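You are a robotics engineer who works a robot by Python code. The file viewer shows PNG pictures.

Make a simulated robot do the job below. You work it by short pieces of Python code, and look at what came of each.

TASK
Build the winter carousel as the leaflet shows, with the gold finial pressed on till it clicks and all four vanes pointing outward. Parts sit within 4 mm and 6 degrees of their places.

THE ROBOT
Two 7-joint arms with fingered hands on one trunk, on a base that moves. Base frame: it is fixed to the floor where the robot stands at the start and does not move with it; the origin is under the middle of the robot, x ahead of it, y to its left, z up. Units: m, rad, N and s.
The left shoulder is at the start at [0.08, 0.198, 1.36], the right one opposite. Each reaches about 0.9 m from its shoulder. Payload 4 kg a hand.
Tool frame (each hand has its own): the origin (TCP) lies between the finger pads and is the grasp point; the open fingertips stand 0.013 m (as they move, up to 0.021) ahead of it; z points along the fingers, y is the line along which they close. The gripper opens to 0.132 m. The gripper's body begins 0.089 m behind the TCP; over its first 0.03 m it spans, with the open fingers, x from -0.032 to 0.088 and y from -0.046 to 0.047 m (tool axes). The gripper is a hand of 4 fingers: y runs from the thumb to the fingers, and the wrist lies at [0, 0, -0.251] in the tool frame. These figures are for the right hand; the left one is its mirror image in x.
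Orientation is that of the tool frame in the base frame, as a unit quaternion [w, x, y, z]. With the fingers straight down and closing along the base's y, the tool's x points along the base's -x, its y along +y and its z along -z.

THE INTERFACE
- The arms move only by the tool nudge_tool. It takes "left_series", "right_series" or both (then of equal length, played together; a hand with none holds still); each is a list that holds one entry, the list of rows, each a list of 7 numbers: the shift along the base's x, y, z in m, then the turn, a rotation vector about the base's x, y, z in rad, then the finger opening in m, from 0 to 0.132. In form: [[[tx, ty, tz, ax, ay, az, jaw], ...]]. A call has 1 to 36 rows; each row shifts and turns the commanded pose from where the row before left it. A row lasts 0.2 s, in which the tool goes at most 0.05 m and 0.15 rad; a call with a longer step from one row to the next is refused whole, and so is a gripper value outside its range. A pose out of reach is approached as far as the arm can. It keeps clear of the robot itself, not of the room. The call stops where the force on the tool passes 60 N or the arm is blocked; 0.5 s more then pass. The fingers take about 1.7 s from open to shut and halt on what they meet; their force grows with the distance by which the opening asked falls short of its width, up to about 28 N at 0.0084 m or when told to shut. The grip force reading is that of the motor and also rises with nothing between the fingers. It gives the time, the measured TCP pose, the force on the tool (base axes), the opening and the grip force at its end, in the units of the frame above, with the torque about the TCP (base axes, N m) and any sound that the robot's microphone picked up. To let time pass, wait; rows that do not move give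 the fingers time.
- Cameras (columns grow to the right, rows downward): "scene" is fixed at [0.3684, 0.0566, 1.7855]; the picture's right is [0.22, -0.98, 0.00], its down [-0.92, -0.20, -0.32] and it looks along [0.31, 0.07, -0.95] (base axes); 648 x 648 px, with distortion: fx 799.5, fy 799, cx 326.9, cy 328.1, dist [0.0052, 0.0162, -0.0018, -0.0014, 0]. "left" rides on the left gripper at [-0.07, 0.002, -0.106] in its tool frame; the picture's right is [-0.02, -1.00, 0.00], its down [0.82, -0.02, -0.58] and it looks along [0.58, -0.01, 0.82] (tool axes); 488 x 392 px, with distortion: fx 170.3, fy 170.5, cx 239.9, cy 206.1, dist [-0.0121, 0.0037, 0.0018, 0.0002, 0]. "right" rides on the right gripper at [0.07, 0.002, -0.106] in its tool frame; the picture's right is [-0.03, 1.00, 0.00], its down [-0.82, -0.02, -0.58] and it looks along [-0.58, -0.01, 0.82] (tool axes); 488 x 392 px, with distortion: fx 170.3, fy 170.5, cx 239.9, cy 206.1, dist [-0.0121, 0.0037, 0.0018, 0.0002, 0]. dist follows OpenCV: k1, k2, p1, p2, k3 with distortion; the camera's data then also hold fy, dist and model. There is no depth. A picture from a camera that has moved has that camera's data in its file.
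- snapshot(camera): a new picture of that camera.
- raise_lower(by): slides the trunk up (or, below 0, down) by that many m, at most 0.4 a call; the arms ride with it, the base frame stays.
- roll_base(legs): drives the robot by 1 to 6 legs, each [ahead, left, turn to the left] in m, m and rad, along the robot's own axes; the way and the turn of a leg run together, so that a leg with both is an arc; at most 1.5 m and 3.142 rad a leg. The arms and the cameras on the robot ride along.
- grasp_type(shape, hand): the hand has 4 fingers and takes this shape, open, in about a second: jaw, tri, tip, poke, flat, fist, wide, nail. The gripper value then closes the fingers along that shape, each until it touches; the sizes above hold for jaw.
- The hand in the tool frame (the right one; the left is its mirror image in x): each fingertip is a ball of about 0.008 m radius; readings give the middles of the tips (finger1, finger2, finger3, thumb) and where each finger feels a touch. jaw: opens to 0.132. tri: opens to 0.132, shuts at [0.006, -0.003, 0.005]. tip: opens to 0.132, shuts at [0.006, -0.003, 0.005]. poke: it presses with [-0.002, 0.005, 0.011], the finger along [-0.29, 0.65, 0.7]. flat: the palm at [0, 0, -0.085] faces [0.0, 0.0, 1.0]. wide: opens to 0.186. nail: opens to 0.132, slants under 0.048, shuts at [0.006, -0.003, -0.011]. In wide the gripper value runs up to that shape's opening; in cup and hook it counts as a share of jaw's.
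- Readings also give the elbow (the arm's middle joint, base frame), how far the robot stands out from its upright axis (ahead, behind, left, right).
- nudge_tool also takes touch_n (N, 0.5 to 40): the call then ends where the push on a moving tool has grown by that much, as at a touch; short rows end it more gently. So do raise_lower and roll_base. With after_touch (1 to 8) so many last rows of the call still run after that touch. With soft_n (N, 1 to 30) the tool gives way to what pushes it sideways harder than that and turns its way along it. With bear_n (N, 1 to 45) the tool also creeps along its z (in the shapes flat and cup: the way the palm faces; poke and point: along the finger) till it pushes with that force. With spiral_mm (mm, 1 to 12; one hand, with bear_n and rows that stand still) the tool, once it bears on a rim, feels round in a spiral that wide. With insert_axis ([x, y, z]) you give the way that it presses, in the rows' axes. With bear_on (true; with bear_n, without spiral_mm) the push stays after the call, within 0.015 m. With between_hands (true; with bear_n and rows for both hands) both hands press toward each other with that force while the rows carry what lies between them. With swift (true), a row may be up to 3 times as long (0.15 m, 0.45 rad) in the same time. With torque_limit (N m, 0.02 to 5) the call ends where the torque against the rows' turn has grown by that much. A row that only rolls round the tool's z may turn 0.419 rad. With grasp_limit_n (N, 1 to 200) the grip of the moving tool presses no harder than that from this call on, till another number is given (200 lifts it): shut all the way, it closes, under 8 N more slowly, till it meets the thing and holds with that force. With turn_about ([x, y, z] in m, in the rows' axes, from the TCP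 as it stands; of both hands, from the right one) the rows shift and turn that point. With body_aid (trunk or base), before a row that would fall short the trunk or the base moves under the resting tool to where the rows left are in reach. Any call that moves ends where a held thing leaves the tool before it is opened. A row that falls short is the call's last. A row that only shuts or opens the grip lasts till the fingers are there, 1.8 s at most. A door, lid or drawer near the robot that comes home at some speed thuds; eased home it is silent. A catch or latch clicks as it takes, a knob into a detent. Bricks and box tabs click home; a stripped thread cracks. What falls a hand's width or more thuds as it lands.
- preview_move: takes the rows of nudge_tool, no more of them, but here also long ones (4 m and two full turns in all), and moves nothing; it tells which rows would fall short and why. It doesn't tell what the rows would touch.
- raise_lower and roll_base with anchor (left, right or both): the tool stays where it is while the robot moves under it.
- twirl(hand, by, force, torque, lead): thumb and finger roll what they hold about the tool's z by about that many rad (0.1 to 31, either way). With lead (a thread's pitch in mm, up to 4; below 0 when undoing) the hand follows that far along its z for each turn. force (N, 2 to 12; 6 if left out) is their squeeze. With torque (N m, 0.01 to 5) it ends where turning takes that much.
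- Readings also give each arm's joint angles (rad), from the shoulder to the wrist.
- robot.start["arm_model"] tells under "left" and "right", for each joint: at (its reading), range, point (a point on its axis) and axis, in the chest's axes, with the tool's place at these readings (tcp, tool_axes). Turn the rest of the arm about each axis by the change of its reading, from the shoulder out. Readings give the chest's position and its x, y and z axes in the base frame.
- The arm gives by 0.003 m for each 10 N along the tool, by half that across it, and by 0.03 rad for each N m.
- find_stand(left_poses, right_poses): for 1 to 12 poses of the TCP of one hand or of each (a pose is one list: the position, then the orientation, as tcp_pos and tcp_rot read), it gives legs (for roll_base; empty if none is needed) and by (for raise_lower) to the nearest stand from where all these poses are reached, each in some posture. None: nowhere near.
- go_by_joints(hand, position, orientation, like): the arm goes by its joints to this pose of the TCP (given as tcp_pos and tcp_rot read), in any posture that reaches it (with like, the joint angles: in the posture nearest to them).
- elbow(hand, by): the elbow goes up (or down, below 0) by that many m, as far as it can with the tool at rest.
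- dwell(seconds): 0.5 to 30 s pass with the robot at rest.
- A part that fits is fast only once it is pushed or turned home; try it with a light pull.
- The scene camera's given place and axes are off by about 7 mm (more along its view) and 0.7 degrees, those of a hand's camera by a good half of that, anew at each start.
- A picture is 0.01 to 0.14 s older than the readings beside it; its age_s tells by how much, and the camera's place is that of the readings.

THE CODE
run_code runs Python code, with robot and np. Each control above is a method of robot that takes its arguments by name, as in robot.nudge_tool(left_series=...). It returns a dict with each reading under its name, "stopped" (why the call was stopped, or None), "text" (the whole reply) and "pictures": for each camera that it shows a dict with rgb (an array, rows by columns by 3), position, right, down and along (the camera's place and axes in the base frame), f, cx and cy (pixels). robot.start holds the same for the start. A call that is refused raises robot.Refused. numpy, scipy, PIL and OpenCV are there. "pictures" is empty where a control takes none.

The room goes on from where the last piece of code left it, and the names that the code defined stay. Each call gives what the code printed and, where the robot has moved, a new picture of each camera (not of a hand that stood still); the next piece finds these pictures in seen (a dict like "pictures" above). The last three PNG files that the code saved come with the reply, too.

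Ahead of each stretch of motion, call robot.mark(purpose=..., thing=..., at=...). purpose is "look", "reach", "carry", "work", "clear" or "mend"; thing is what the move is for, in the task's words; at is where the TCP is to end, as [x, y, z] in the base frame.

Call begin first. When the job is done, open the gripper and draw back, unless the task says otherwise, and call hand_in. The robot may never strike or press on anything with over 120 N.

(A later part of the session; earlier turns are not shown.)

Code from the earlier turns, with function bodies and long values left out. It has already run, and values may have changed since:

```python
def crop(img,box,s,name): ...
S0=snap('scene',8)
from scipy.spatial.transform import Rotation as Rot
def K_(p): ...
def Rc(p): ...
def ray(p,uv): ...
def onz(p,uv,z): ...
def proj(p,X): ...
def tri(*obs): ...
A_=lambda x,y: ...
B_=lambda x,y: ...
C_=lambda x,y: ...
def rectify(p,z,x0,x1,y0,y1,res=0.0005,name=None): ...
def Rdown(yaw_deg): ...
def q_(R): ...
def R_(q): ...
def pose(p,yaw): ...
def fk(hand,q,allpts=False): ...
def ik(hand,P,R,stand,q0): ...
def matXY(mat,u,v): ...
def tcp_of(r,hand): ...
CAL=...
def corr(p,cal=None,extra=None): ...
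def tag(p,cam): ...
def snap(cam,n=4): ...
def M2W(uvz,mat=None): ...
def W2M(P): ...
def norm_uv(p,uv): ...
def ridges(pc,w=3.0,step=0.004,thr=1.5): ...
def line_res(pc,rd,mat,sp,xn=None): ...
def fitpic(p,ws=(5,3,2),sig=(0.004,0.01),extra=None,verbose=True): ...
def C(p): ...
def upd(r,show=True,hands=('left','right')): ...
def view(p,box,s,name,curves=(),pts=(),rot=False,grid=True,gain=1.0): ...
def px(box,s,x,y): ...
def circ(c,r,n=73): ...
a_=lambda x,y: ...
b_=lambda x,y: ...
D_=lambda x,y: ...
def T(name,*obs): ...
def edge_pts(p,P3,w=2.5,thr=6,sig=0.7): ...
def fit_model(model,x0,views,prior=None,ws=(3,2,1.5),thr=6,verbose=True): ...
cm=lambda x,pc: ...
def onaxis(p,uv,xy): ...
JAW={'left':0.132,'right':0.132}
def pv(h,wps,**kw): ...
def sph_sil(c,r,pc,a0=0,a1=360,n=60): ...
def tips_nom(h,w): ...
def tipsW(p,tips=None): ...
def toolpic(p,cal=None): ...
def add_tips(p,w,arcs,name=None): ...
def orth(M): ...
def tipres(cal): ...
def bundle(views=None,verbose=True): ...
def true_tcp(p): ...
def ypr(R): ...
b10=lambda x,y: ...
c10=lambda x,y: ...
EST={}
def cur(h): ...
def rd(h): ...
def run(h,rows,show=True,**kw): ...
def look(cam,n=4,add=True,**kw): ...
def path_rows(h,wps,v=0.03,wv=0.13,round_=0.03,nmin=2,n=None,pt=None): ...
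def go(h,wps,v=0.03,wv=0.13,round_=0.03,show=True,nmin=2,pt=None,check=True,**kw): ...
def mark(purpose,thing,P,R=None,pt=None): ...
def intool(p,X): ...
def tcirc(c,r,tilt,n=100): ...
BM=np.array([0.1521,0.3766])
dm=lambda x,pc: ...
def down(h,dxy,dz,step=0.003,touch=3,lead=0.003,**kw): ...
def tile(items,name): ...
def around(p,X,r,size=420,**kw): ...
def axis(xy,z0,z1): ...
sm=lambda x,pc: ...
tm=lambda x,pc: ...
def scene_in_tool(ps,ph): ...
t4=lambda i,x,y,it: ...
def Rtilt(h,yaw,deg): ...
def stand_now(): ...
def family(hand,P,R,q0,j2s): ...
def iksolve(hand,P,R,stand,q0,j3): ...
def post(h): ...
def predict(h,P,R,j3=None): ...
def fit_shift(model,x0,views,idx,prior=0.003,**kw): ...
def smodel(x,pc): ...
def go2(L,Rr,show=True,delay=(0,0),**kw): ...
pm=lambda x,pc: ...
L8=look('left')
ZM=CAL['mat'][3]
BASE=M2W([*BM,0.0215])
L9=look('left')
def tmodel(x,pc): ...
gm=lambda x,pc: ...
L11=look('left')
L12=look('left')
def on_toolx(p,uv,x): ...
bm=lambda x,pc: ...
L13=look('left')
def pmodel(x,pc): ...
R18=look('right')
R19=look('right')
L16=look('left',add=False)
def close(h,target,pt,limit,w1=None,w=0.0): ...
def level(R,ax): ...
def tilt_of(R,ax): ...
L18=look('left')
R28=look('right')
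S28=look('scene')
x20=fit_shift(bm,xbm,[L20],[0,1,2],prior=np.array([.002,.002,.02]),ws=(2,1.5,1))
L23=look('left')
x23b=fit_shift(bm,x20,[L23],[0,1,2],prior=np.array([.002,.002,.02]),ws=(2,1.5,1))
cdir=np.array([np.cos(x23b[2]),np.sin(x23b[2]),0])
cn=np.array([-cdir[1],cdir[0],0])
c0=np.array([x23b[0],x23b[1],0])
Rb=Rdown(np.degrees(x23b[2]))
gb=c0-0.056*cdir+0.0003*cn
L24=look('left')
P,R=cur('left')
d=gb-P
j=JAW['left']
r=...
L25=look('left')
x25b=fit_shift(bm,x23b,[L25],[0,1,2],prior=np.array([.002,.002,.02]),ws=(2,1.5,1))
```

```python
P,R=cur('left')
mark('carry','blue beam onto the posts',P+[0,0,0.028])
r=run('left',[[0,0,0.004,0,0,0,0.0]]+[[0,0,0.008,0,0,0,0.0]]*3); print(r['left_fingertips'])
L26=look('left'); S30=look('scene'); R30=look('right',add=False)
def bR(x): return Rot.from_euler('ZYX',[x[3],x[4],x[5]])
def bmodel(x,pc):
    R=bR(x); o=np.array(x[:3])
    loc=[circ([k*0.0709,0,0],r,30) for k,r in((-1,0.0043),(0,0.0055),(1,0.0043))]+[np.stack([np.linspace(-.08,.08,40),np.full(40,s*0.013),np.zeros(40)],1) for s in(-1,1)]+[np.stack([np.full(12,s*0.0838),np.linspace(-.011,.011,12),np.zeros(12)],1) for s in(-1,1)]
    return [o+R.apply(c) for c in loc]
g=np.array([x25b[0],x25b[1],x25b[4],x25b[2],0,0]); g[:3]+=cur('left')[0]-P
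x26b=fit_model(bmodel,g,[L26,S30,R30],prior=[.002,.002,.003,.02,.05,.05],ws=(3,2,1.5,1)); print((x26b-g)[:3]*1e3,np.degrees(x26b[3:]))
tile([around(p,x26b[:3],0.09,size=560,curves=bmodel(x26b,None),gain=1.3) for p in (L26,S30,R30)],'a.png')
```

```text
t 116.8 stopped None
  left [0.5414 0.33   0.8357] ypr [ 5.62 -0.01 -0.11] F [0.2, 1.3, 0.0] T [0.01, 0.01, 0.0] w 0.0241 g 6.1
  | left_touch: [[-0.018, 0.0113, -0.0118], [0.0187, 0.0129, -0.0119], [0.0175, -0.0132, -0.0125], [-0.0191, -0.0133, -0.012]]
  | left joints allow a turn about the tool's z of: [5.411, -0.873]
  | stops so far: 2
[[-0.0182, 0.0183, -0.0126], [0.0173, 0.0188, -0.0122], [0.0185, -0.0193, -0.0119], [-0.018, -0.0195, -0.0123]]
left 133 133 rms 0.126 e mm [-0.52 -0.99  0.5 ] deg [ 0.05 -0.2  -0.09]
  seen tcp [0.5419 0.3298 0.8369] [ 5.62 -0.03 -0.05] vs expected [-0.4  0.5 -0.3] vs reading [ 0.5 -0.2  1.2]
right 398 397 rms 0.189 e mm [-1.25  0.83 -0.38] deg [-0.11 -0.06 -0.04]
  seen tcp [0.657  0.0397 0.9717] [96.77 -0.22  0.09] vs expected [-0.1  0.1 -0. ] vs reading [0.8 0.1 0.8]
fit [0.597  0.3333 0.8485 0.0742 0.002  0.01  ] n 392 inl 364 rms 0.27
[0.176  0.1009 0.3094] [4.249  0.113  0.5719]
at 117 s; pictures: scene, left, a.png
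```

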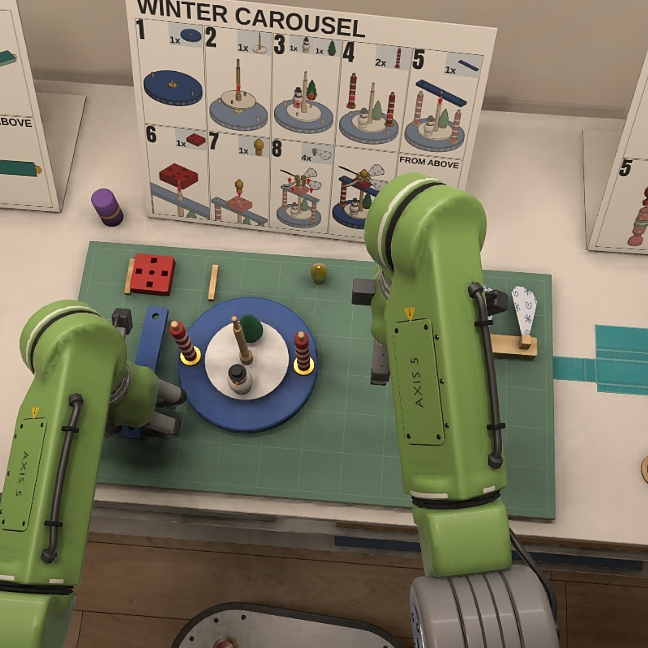

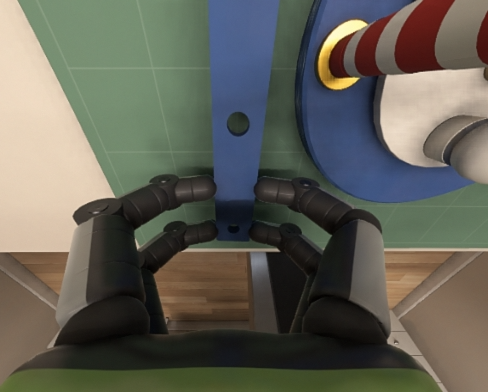

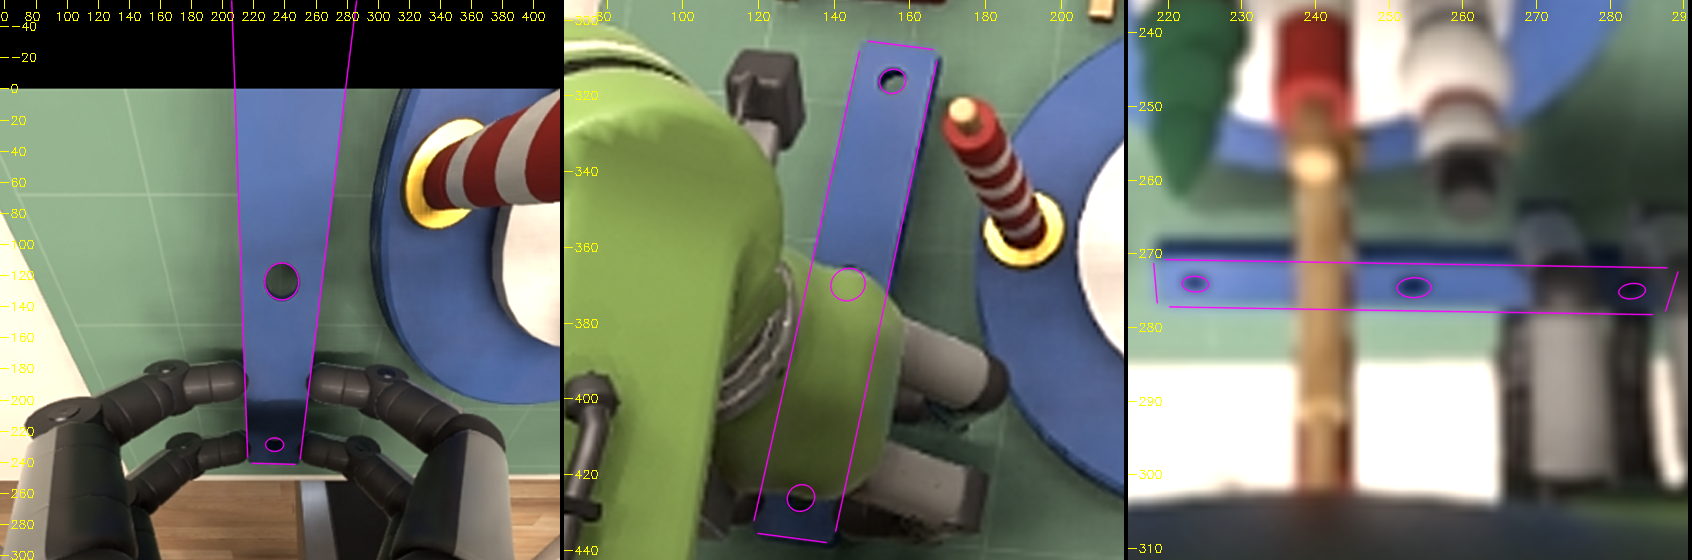

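```python
bundle(verbose=False); ZM=CAL['mat'][3]; YM=np.degrees(CAL['mat'][2]); BASE=M2W([*BM,0.0215]); print(CAL['mat'])
EST['left']=true_tcp(L26); EST['right']=true_tcp(R30)
x26b=fit_model(bmodel,x26b,[L26,S30,R30],prior=[.002,.002,.003,.02,.05,.05],ws=(1.5,1))
xL=fit_model(pmodel,[*M2W([0.1529,0.4475,0.0175]),0,0],[S30,S28,L16,L26,L18],prior=[.002,.002,.002,.02,.02],ws=(2,1.5,1))
xR=fit_model(pmodel,[*M2W([0.1513,0.3055,0.0175]),0,0],[S30,S28,R30,R28],prior=[.002,.002,.002,.02,.02],ws=(2,1.5,1))
top=lambda x:x[:3]+Rot.from_rotvec([x[3],x[4],0]).apply([0,0,0.117])
TL,TR_=top(xL),top(xR); print(W2M(TL),W2M(TR_),np.linalg.norm(TL-TR_),np.degrees(xL[3:]),np.degrees(xR[3:]))
xsh=fit_model(gm,[*M2W([0.152,0.3766,0.170]),0.003],[S30,R18,R19],prior=[.002,.002,.002,.001],ws=(2,1.5,1)); print(W2M(xsh[:3]))
tile([around(p,X,0.014,size=330,curves=pmodel(xL,C(p))+pmodel(xR,C(p))+gm(xsh,None)) for p,X in ((S30,TL),(S30,xsh[:3]),(S30,TR_),(R30,TR_),(R19,xsh[:3]))],'b.png')
ptB=intool(L26,x26b[:3]); RB=cur('left')[1].inv()*bR(x26b)
yawB=np.arctan2(*(TR_-TL)[[1,0]]); print(np.degrees(yawB))
Rt=Rot.from_euler('z',yawB)*RB.inv(); mid=0.5*(TL+TR_); tgt=np.array([mid[0],mid[1],ZM+0.182])
R0_=cur('left')[1]; c=x26b[:3]
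predict('left',tgt-Rt.apply(ptB),Rt)
mark('carry','blue beam onto the posts',tgt,Rt,ptB)
r=go('left',[([c[0],c[1]+0.002,ZM+0.16],R0_),([c[0]+0.01,c[1]-0.02,ZM+0.192],Rot.from_euler('z',-25,degrees=True)*R0_),(tgt+[0,0,0.01],Rt),(tgt,Rt)],pt=ptB,v=0.02,wv=0.1,round_=0.02); post('left')
L27=look('left'); S31=look('scene'); R31=look('right',add=False)
def beam_guess(): P,R=cur('left'); return np.r_[P+R.apply(ptB),(R*RB).as_euler('ZYX')]
g=beam_guess(); x27b=fit_model(bmodel,g,[L27,S31,R31],prior=[.002,.002,.002,.02,.03,.03],ws=(2,1.5,1)); print((x27b-g)[:3]*1e3,np.degrees(x27b[3:]))
tile([around(p,x27b[:3],0.09,size=560,curves=bmodel(x27b,None),gain=1.3) for p in (L27,S31,R31)],'a.png')
```

```text
[ 0.5347 -0.1772  0.124   0.8124]
fit [0.5973 0.3332 0.8483 0.0732 0.002  0.0135] n 390 inl 366 rms 0.26
fit [0.6309 0.2859 0.8306 0.     0.0001] n 550 inl 493 rms 0.26
fit [ 0.6474  0.1448  0.8303 -0.0022 -0.0018] n 633 inl 566 rms 0.29
[0.1527 0.4476 0.1351] [0.1514 0.3058 0.1349] 0.14176445221293252 [0.0005 0.0073] [-0.1246 -0.1052]
fit [0.639  0.2152 0.982  0.003 ] n 87 inl 76 rms 0.28
[0.152  0.3765 0.1696]
-83.39419287371763
  predicted [-0.09 -0.18  1.26  0.92  1.17 -2.71  1.35] err 0.0 upper-arm end [ 0.049  0.2   -0.165]
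t 122.1 stopped None
  left [0.6335 0.2705 0.9816] ypr [-81.97   0.72  -0.13] F [0.7, 0.2, -0.7] T [-0.01, 0.04, 0.03] w 0.0241 g 5.8
  | left_touch: [[-0.0188, 0.012, -0.0123], [0.0188, 0.0129, -0.0115], [0.0185, -0.0129, -0.0119], [-0.0191, -0.0138, -0.0119]]
  | left joints allow a turn about the tool's z of: [4.363, -1.92]
  | stops so far: 2
  q [-0.098 -0.229  1.358  0.813  1.025 -2.55   1.211] upper-arm end [ 0.041  0.201 -0.163]
left 252 252 rms 0.173 e mm [ 0.58 -0.55  0.22] deg [ 0.    0.06 -0.  ]
  seen tcp [0.6328 0.2698 0.982 ] [-82.03   0.74   0.1 ] vs expected [-0.2 -0.8 -1. ] vs reading [-0.7 -0.7  0.4]
right 428 428 rms 0.188 e mm [-1.23  0.41 -0.54] deg [-0.03 -0.05 -0.01]
  seen tcp [0.6571 0.0393 0.9717] [96.8  -0.22  0.18] vs expected [ 0.1 -0.4 -0. ] vs reading [ 0.8 -0.1  0.9]
fit [ 0.6388  0.2141  0.9942 -1.4551  0.0047 -0.0519] n 264 inl 219 rms 0.3
[ 0.1176 -0.4533  0.956 ] [-83.3717   0.2694  -2.9751]
at 122 s; pictures: scene, left, b.png, a.png
```

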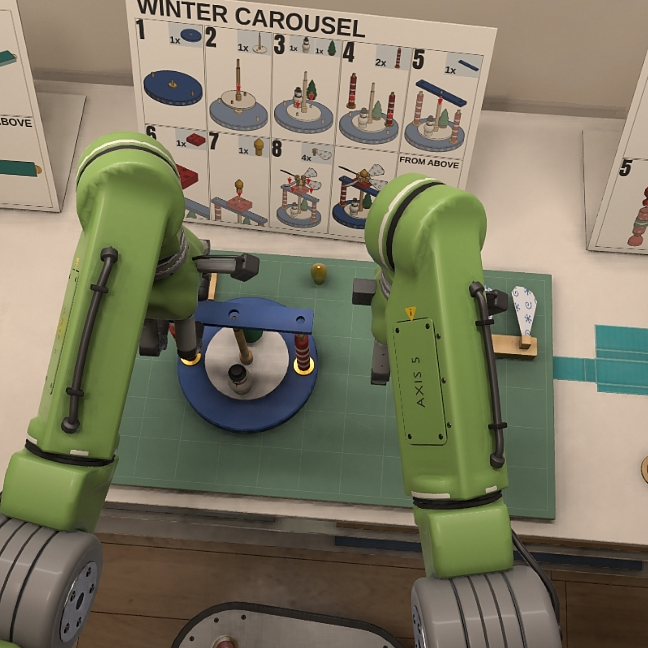

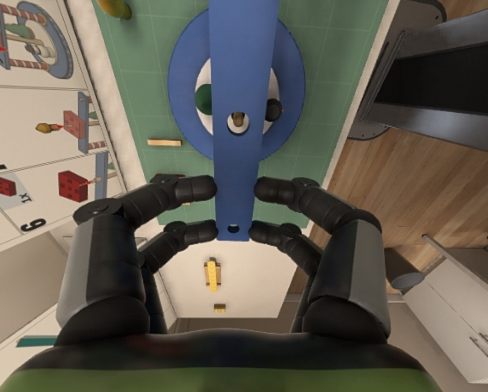

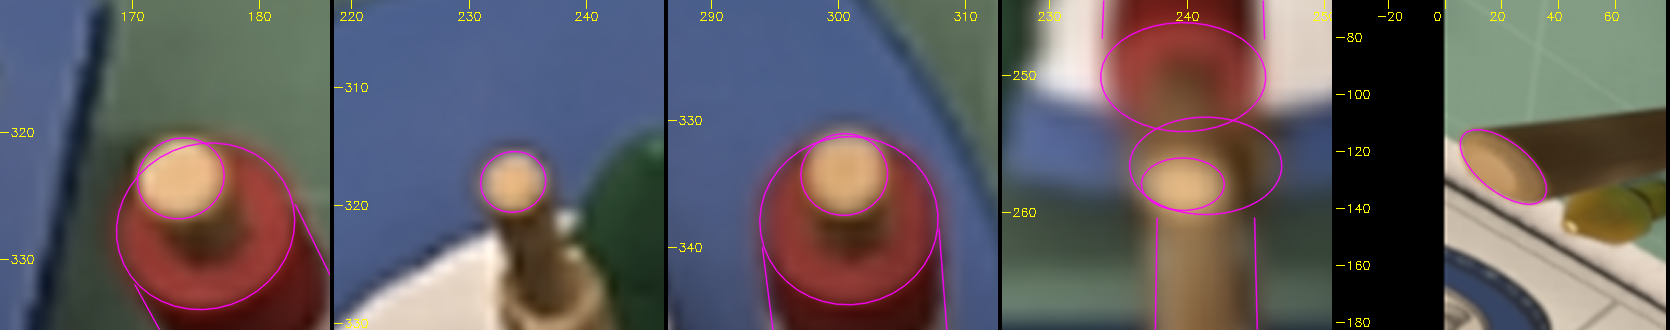

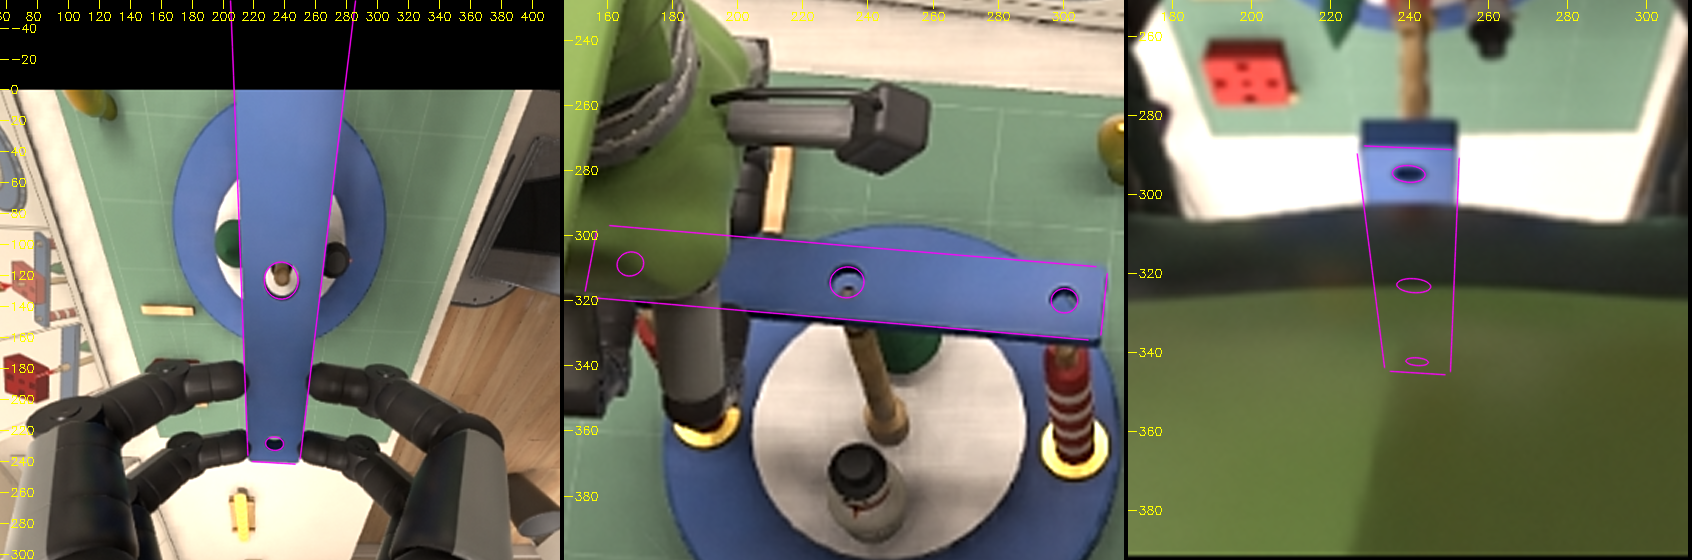

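```python
def set_beam(p,x,rollw=1.0):
    global ptB,RB
    ptB=intool(p,x[:3]); RB=cur('left')[1].inv()*bR(x)
x=x27b.copy(); x[5]=np.radians(-1.5); set_beam(L27,x)
Rt=Rot.from_euler('z',yawB)*RB.inv(); tgt=np.array([mid[0],mid[1],ZM+0.1505])
mark('carry','blue beam onto the posts',[mid[0],mid[1],ZM+0.131],Rt,ptB)
r=go('left',[([mid[0],mid[1],ZM+0.178],Rt),(tgt,Rt)],pt=ptB,v=0.005,round_=0.002,touch_n=2.5)
L28=look('left'); S32=look('scene'); R32=look('right',add=False)
g=beam_guess(); x28b=fit_model(bmodel,g,[L28,S32,R32],prior=[.002,.002,.002,.02,.03,.03],ws=(2,1.5,1)); print((x28b-g)[:3]*1e3,np.degrees(x28b[3:]))
def holes(x): return [x[:3]+bR(x).apply([k*0.0709,0,-0.008]) for k in(-1,0,1)]
for hh,t in zip(holes(x28b),(TL,xsh[:3],TR_)): print('hole - stub',((hh-t)*1e3).round(2))
tile([around(p,x28b[:3],0.09,size=560,curves=bmodel(x28b,None),gain=1.3) for p in (L28,S32)]+[around(R32,holes(x28b)[2],0.04,size=560,curves=bmodel(x28b,None))],'a.png')
```

```text
t 124.2 stopped None
  left [0.6344 0.2711 0.9502] ypr [-82.46  -0.74  -0.19] F [0.3, -0.7, -0.2] T [-0.01, 0.01, -0.02] w 0.0239 g 6.1
  | left_touch: [[-0.0181, 0.0125, -0.0123], [0.0199, 0.0127, -0.0121], [0.0181, -0.0129, -0.0115], [-0.019, -0.0144, -0.0122]]
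  | left joints allow a turn about the tool's z of: [4.363, -2.094]
  | stops so far: 2
left 248 248 rms 0.172 e mm [ 0.21  0.17 -0.36] deg [ 0.01 -0.05 -0.07]
  seen tcp [0.6331 0.2716 0.9509] [-82.24  -0.79  -0.03] vs expected [-0.2  0.5  0.3] vs reading [-1.3  0.5  0.7]
right 421 419 rms 0.19 e mm [-1.19  0.24 -0.55] deg [ 0.   -0.04 -0.02]
  seen tcp [0.6571 0.0393 0.9717] [96.79 -0.21  0.2 ] vs expected [ 0. -0.  0.] vs reading [ 0.8 -0.2  0.9]
fit [ 0.6388  0.2158  0.9628 -1.4587  0.0118 -0.0191] n 289 inl 249 rms 0.28
[ 0.1438 -0.0585 -0.5403] [-83.5757   0.675   -1.097 ]
hole - stub [-0.22  0.52  8.05]
hole - stub [ -0.42   0.69 -27.28]
hole - stub [-0.66  0.44  6.6 ]
at 124 s; pictures: scene, left, a.png
```

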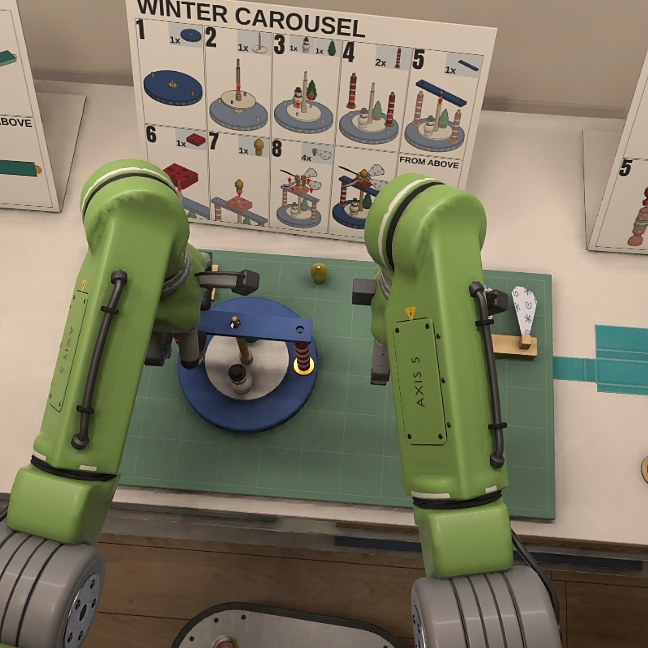

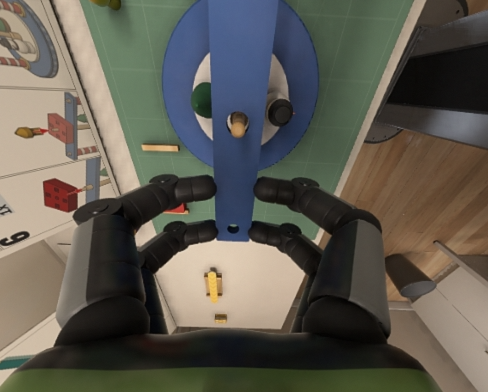

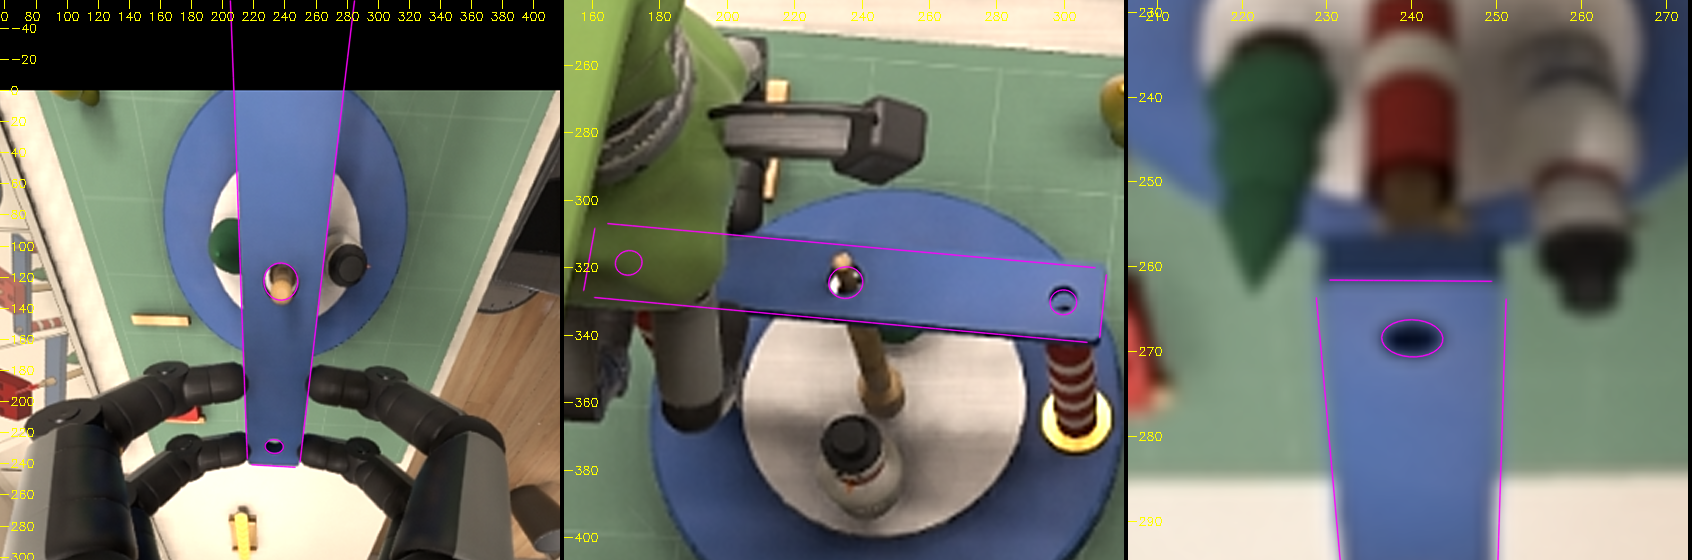

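```python
set_beam(L28,x28b)
P,R=cur('left'); c=P+R.apply(ptB)
Rt=Rot.from_euler('ZYX',[x28b[3]+np.radians(0.08),np.radians(0.15),x28b[5]*0.6])*RB.inv()
rows=path_rows('left',[(c+[0.0003,-0.0005,-0.002],Rt)],pt=ptB,nmin=2)+[[0,0,-0.002,0,0,0,0.0]]*10
r=run('left',rows,touch_n=2.5)
L29=look('left'); S33=look('scene'); R33=look('right',add=False)
g=beam_guess(); x29b=fit_model(bmodel,g,[L29,S33,R33],prior=[.002,.002,.003,.02,.05,.05],ws=(3,2,1.5,1)); print((x29b-g)[:3]*1e3,np.degrees(x29b[3:]),'top',(x29b[2]-ZM)*1e3)
for hh,t in zip(holes(x29b),(TL,xsh[:3],TR_)): print('hole - stub',((hh-t)*1e3).round(2))
tile([around(p,x29b[:3],0.09,size=560,gain=1.3) for p in (L29,S33)]+[around(R33,holes(x29b)[2],0.04,size=560,curves=bmodel(x29b,None))],'a.png')
```

```text
t 127.6 stopped stopped in row 13 (left hand): the force on the tool changed by as much as was asked; the commanded pose now lies on the row's line, as far along as the tool got
  left [0.6351 0.2708 0.9315] ypr [-82.22  -1.36  -0.88] F [-0.5, 0.6, 1.1] T [0.03, 0.0, -0.02] w 0.0237 g 6.5
  | left_touch: [[-0.0178, 0.0119, -0.012], [0.0185, 0.0128, -0.0121], [0.0181, -0.0131, -0.0121], [-0.0186, -0.0147, -0.0118]]
  | left joints allow a turn about the tool's z of: [4.363, -2.094]
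  | stops so far: 2
  | stopped in row 13 (left hand): the force on the tool changed by as much as was asked; the commanded pose now lies on the row's line, as far along as the tool got
left 235 235 rms 0.167 e mm [ 1.12 -0.93 -0.26] deg [ 0.1  -0.07 -0.05]
  seen tcp [0.634  0.2707 0.9315] [-82.26  -1.4   -0.83] vs expected [-1.1 -0.1  0. ] vs reading [-1.1 -0.1  0. ]
right 430 430 rms 0.194 e mm [-1.12  0.51 -0.56] deg [-0.04 -0.03 -0.02]
  seen tcp [0.6571 0.0393 0.9716] [96.79 -0.19  0.16] vs expected [ 0.   0.1 -0.1] vs reading [ 0.8 -0.2  0.8]
fit [ 0.6391  0.2153  0.9436 -1.4607  0.0036 -0.0007] n 311 inl 266 rms 0.29
[-0.3458  0.189  -0.6418] [-83.6933   0.204   -0.0388] top 131.18568041957334
hole - stub [  0.45  -0.02 -11.69]
hole - stub [  0.12   0.13 -46.43]
hole - stub [ -0.28  -0.14 -11.97]
at 128 s; pictures: scene, left, a.png
```

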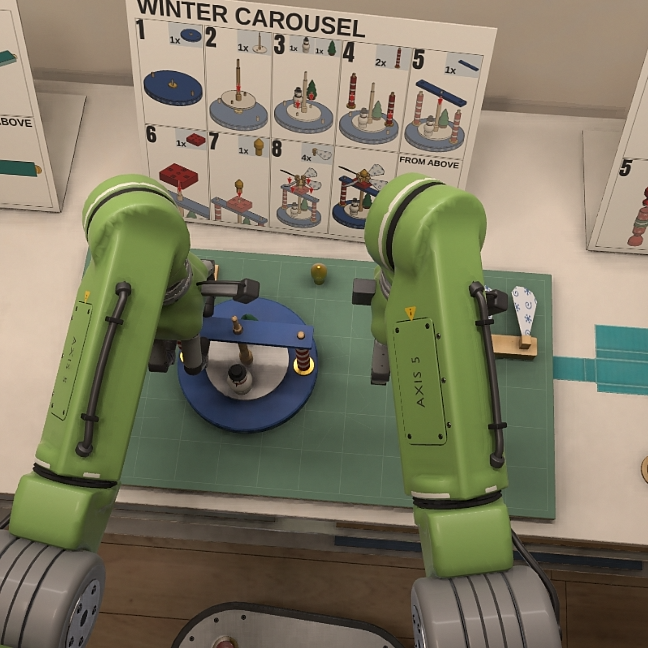

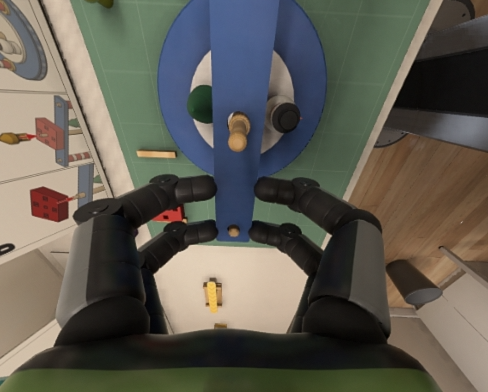

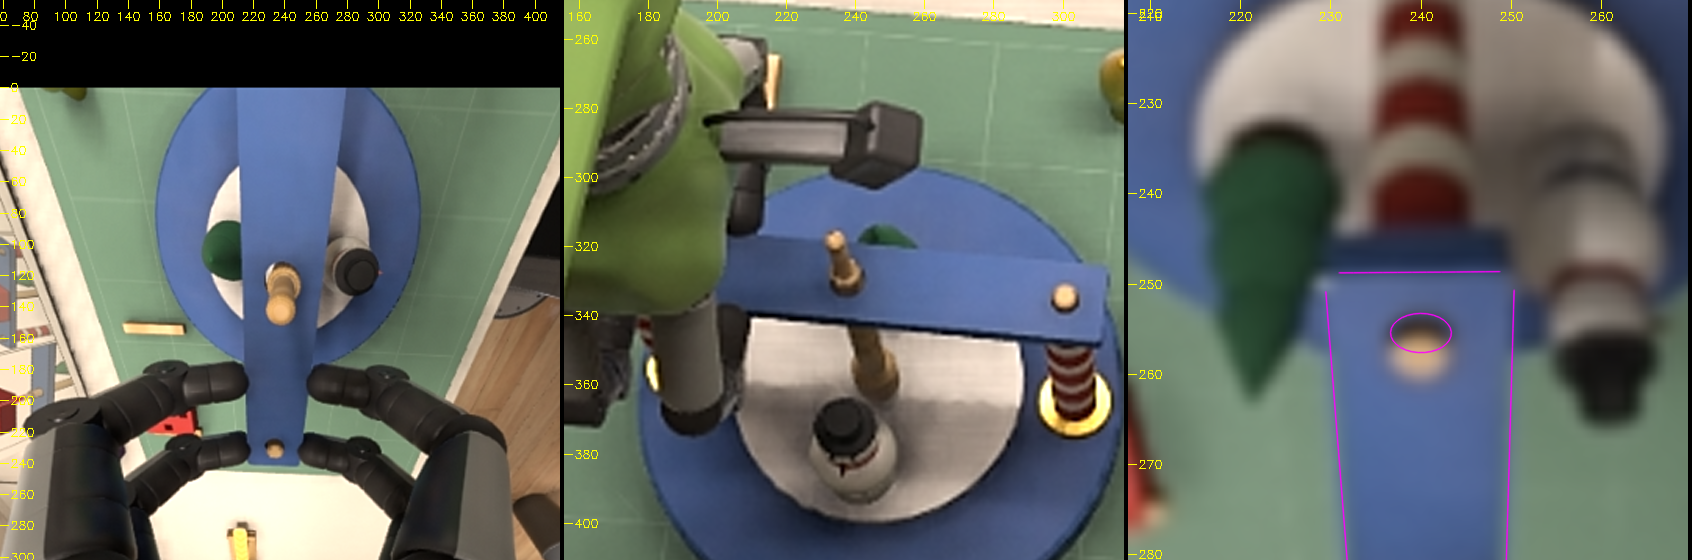

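```python
def sq(c,h,n=10,m=0.8):
    t=np.linspace(-h*m,h*m,n); o=[]
    for s in(-1,1): o+= [np.stack([t,np.full(n,s*h),0*t],1)+c,np.stack([np.full(n,s*h),t,0*t],1)+c]
    return o
HD=[0.0253,0.0172,0.004,0.0036]
def hmodel(x,pc,d=None):
    d=HD if d is None else d; R=bR(x); o=np.array(x[:3])
    loc=sq(np.zeros(3),d[0],24,0.92)+[circ([0,0,0],d[3],24)]
    for a,b in((1,0),(0,1),(-1,0),(0,-1)): loc+=sq(np.array([a*d[1],b*d[1],0]),d[2],4,0.55)
    return [o+R.apply(c) for c in loc]
g=M2W([0.264,0.514,0.0147])
xh=fit_model(lambda x,pc:hmodel([*x[:4],0,0],pc,x[4:]),[*g,CAL['mat'][2]-0.02,*HD],[S0,L8,L9,L11,L12,L13],prior=[.002,.002,.002,.03,.002,.002,.001,.001],ws=(3,2,1.5,1))
HD[:]=xh[4:]; xh=np.r_[xh[:4],0,0]; print(W2M(xh[:3]),np.degrees(xh[3])-YM,HD)
tile([around(p,xh[:3],0.045,size=560,curves=hmodel(xh,None)) for p in (S0,L8,L13)],'b.png')
P,R=cur('left'); Rh=Rdown(np.degrees(xh[3])-90); gh=np.array([xh[0],xh[1],ZM+0.0155])+Rh.apply([-0.002,0,0]); hov=gh+[0,0,0.04]
print(W2M(gh)); predict('left',gh,Rh)
mark('clear','blue beam',P+[0,0,0.035])
r=run('left',[[0,0,0,0,0,0,0.042]],show=False,grasp_limit_n=200)
mark('reach','red hub',hov)
r=go('left',[(P+[0,0.003,0.04],R,0.044),(M2W([0.235,0.50,0.155]),Rh,0.09),(hov+[0,0,0.03],Rh,0.125)],round_=0.025); post('left')
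r=upd(robot.grasp_type(shape='jaw',hand='left'),hands=('left',)); JAW['left']=0.132
L30=look('left'); S34=look('scene')
x=fit_shift(hmodel,xh,[L30,S34],[0,1,3],prior=np.array([.002,.002,.02]),ws=(2,1.5,1)); print((x-xh)*1e3)
```

```text
fit [0.7327 0.3663 0.8284 0.1055 0.025  0.017  0.0039 0.0033] n 831 inl 829 rms 0.21
[0.2636 0.5148 0.016 ] -1.0577251533233518 [np.float64(0.024984043515090856), np.float64(0.016977032127334948), np.float64(0.00386314408096501), np.float64(0.0032814064489779145)]
[0.2636 0.5128 0.0155]
  predicted [ 0.09  0.45  0.82  0.03  0.46 -1.56  0.42] err 0.0 upper-arm end [ 0.152  0.204 -0.151]
t 131.6 stopped None
  left [0.7325 0.3624 0.8965] ypr [-83.84   0.17   0.15] F [0.0, 0.2, 0.2] T [0.02, 0.03, -0.03] w 0.1044 g 0.0
  | left joints allow a turn about the tool's z of: [3.665, -2.443]
  | stops so far: 2
  q [ 0.087  0.339  0.719  0.628  0.703 -2.08   0.679] upper-arm end [ 0.134  0.202 -0.158]
t 132.5 stopped None
  left [0.7324 0.3623 0.8963] ypr [-83.84   0.17   0.15] F [0.8, -0.4, 0.1] T [-0.02, -0.04, 0.02] w 0.1319 g 0.0
  | stops so far: 2
left 266 266 rms 0.186 e mm [-0.14 -0.34  0.4 ] deg [-0.05 -0.1  -0.05]
  seen tcp [0.7315 0.3633 0.897 ] [-83.79   0.06   0.02] vs expected [-1.4 -1.1 -0.9] vs reading [-0.9  1.   0.7]
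fit [0.7327 0.3665 0.1063] n 326 inl 322 rms 0.23
[0.0123 0.1454 0.     0.7726 0.     0.    ]
at 133 s; pictures: scene, left, b.png
```

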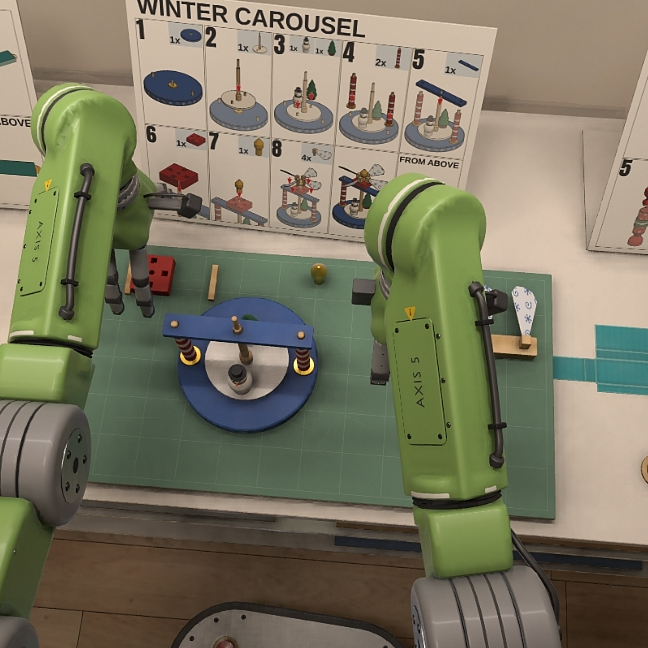

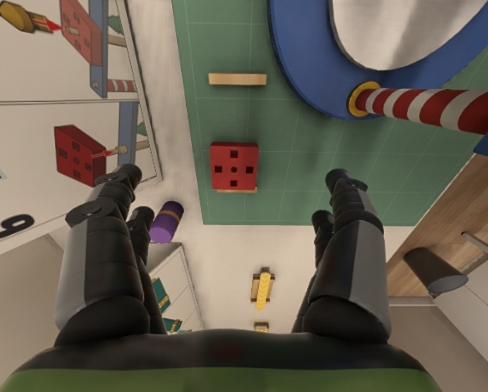

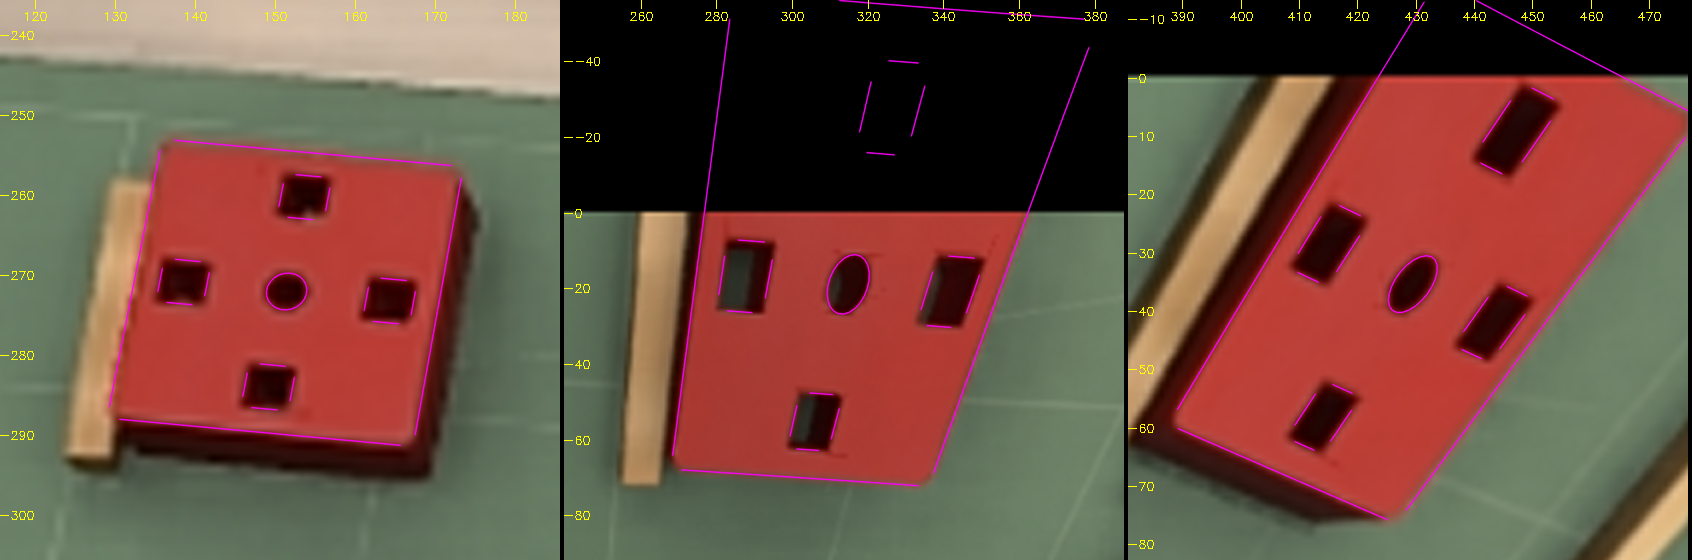

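```python
gh[2]=ZM+0.016
mark('reach','red hub',gh)
P,R=cur('left')
rows=[[0,0,-0.002,0,0,0,0.11],[0,0,-0.004,0,0,0,0.09],[0,0,-0.006,0,0,0,0.075],[0,0,-0.008,0,0,0,0.064]]
EST['left']=(P+[0,0,-0.02],R); JAW['left']=0.064
rows+=path_rows('left',[(gh,Rh,0.062)],v=0.012); EST['left']=(P,R)
r=run('left',rows); post('left')
L31=look('left'); print('grip point in tool',intool(L31,gh))
assert not r['stopped'] and np.linalg.norm(intool(L31,gh))<0.003
r=close('left',gh,np.zeros(3),20,0.056)
L32=look('left'); S35=look('scene')
x32=fit_shift(hmodel,xh,[L32],[0,1,3],prior=np.array([.002,.002,.02]),ws=(2,1.5,1)); print((x32-xh)*1e3)
tile([around(L32,xh[:3],0.05,size=700,curves=hmodel(x32,None),gain=1.4)],'a.png')
```

```text
t 135.0 stopped None
  left [0.7355 0.366  0.8277] ypr [-83.84   0.17   0.15] F [-0.3, 0.9, -0.4] T [-0.01, -0.01, 0.04] w 0.0623 g 0.0
  | left joints allow a turn about the tool's z of: [3.491, -2.443]
  | stops so far: 2
  q [ 0.093  0.442  0.496  0.567  0.569 -1.819  0.538] upper-arm end [ 0.15   0.204 -0.151]
left 191 191 rms 0.139 e mm [-0.44  0.01 -0.54] deg [-0.05 -0.09 -0.02]
  seen tcp [0.7349 0.3671 0.8289] [-83.75   0.14   0.12] vs expected [2.  2.8 0.5] vs reading [-0.6  1.1  1.2]
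grip point in tool [-0.0025 -0.0023  0.0005]
Traceback (most recent call last):
  File "code73", line 10, in <module>
    assert not r['stopped'] and np.linalg.norm(intool(L31,gh))<0.003
           ^^^^^^^^^^^^^^^^^^^^^^^^^^^^^^^^^^^^^^^^^^^^^^^^^^^^^^^^^
AssertionError
at 135 s; pictures: scene, left
```

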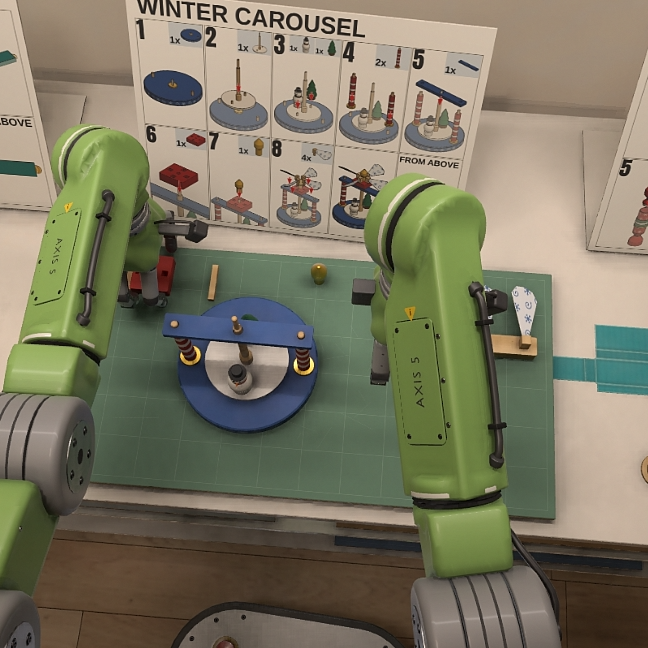

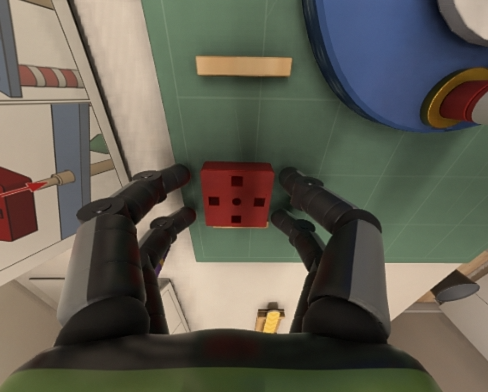

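```python
r=close('left',gh,np.zeros(3),20,0.059)
L32=look('left'); S35=look('scene')
x32=fit_shift(hmodel,xh,[L32],[0,1,3],prior=np.array([.002,.002,.02]),ws=(2,1.5,1)); print((x32-xh)*1e3)
tile([around(L32,xh[:3],0.05,size=700,curves=hmodel(x32,None),gain=1.6)],'a.png')
```

```text
centring [-2.  -2.8 -0.5]
t 136.5 stopped None
  left [0.7334 0.3625 0.8274] ypr [-83.84   0.17   0.15] F [0.1, -0.6, 0.1] T [0.01, 0.02, -0.02] w 0.0452 g 19.9
  | left_mean force: [0.12, 0.29, 0.45]
  | left_touch: [[-0.0175, 0.0246, 0.0048], [0.0178, 0.0242, 0.0057], [0.0181, -0.024, 0.0053], [-0.0175, -0.0257, 0.005]]
  | right_mean force: [-0.34, -0.06, -0.03]
  | left joints allow a turn about the tool's z of: [3.491, -2.443]
  | stops so far: 2
  tips [[-0.0166, 0.03, 0.0053], [0.018, 0.0303, 0.0051], [0.0179, -0.0304, 0.0051], [-0.0177, -0.0294, 0.0049]]
left 194 194 rms 0.155 e mm [ 0.98  0.21 -0.12] deg [-0.11  0.1  -0.03]
  seen tcp [0.7328 0.3638 0.8276] [-83.76   0.15  -0.  ] vs expected [-0.1 -0.6 -0.8] vs reading [-0.6  1.3  0.2]
fit [0.7325 0.3669 0.1017] n 176 inl 164 rms 0.25
[-0.1909  0.534   0.     -3.8495  0.      0.    ]
at 137 s; pictures: scene, left, a.png
```

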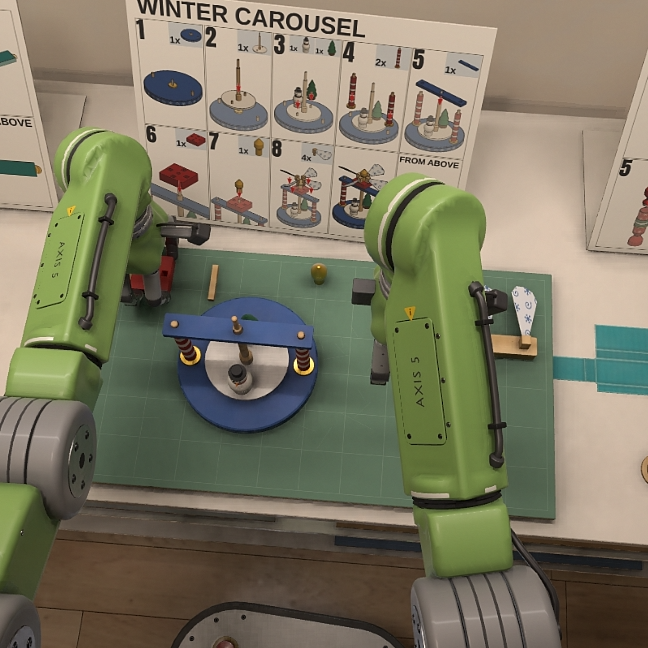

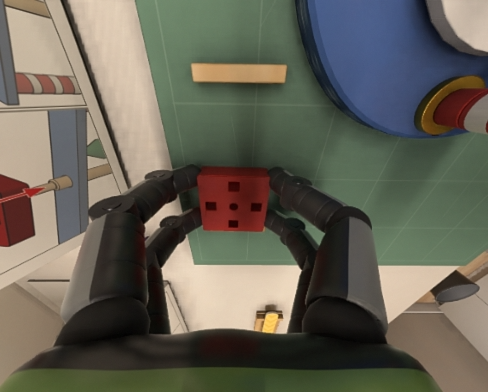

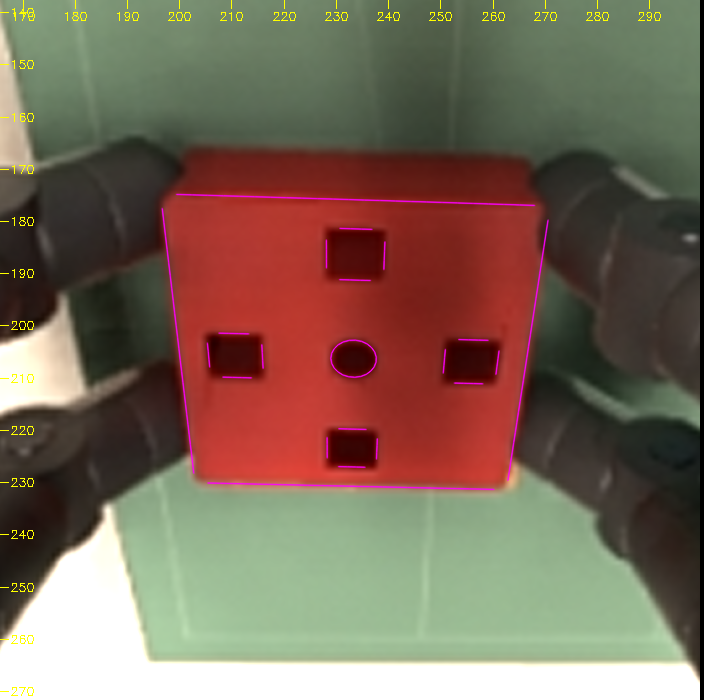

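```python
xsh=fit_shift(gm,xsh,[S34,S35,L29],[0,1],ws=(2,1.5,1)); print(W2M(xsh[:3]))
xBeam=fit_model(bmodel,x29b,[S34,S35,R33],prior=[.002,.002,.001,.02,.01,.01],ws=(2,1.5,1)); print(W2M(xBeam[:3]),np.degrees(xBeam[3:]))
def set_hub(p,x):
    global ptH,RH
    ptH=intool(p,x[:3]); RH=cur('left')[1].inv()*bR(x)
def hub_guess(): P,R=cur('left'); return np.r_[P+R.apply(ptH),(R*RH).as_euler('ZYX')]
set_hub(L32,x32)
yawH=xBeam[3]+np.pi/2
Rt=Rot.from_euler('z',yawH)*RH.inv(); tgt=np.array([xsh[0],xsh[1],ZM+0.191]); c=x32[:3]; R0_=cur('left')[1]
mark('carry','red hub onto the shaft',tgt,Rt,ptH)
r=go('left',[(c+[0,0,0.03],R0_),([c[0]-0.015,c[1]-0.02,ZM+0.205],Rt),(tgt+[0,0,0.012],Rt),(tgt,Rt)],pt=ptH,v=0.03,round_=0.035); post('left')
L33=look('left'); S36=look('scene'); R36=look('right',add=False)
g=hub_guess(); x33=fit_model(hmodel,g,[L33],prior=[.002,.002,.001,.02,.02,.02],ws=(2,1.5,1)); print((x33-g)[:3]*1e3,np.degrees(x33[3:]))
bot=lambda x:x[:3]+bR(x).apply([0,0,-0.016])
print('hole - tip',(bot(x33)-xsh[:3])*1e3,(bot(g)-xsh[:3])*1e3)
tile([around(p,x33[:3]-[0,0,0.01],0.05,size=560,curves=hmodel(x33,None)+gm(xsh,None),gain=1.3) for p in (L33,S36,R36)],'a.png')
```

```text
fit [0.6384 0.2151] n 80 inl 64 rms 0.33
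[0.1513 0.3765 0.1696]
fit [ 0.6394  0.2155  0.9436 -1.4607  0.0059  0.0024] n 417 inl 389 rms 0.28
[0.1524 0.3767 0.1312] [-83.6902   0.3408   0.1358]
t 139.7 stopped None
  left [0.6389 0.21   1.0016] ypr [-83.68   0.09   0.24] F [-0.2, 0.3, 0.7] T [0.0, -0.01, 0.0] w 0.0452 g 19.9
  | left_touch: [[-0.018, 0.0261, 0.0052], [0.0179, 0.0247, 0.0045], [0.0185, -0.0249, 0.0045], [-0.018, -0.0246, 0.0053]]
  | left joints allow a turn about the tool's z of: [4.538, -1.745]
  | stops so far: 2
  q [-0.236 -0.19   1.466  0.668  1.007 -2.532  1.304] upper-arm end [ 0.048  0.205 -0.165]
left 294 294 rms 0.207 e mm [-0.48  0.68  0.84] deg [0.01 0.08 0.1 ]
  seen tcp [0.6388 0.2115 1.0024] [-83.7    0.12   0.12] vs expected [ 0.1 -0.6 -0.2] vs reading [-0.1  1.5  0.8]
right 438 438 rms 0.185 e mm [-1.42  0.21 -0.5 ] deg [-0.01 -0.06 -0.04]
  seen tcp [0.6572 0.0392 0.9716] [96.78 -0.22  0.2 ] vs expected [ 0.1 -0.1  0. ] vs reading [ 0.7 -0.3  0.9]
fit [ 0.6385  0.2144  1.0035  0.1037 -0.0094 -0.0035] n 173 inl 162 rms 0.23
[-0.0029 -0.1112  0.2316] [ 5.9397 -0.5382 -0.2031]
hole - tip [ 0.2858 -0.7426  5.4475] [ 0.1417 -0.557   5.2151]
at 140 s; pictures: scene, left, a.png
```

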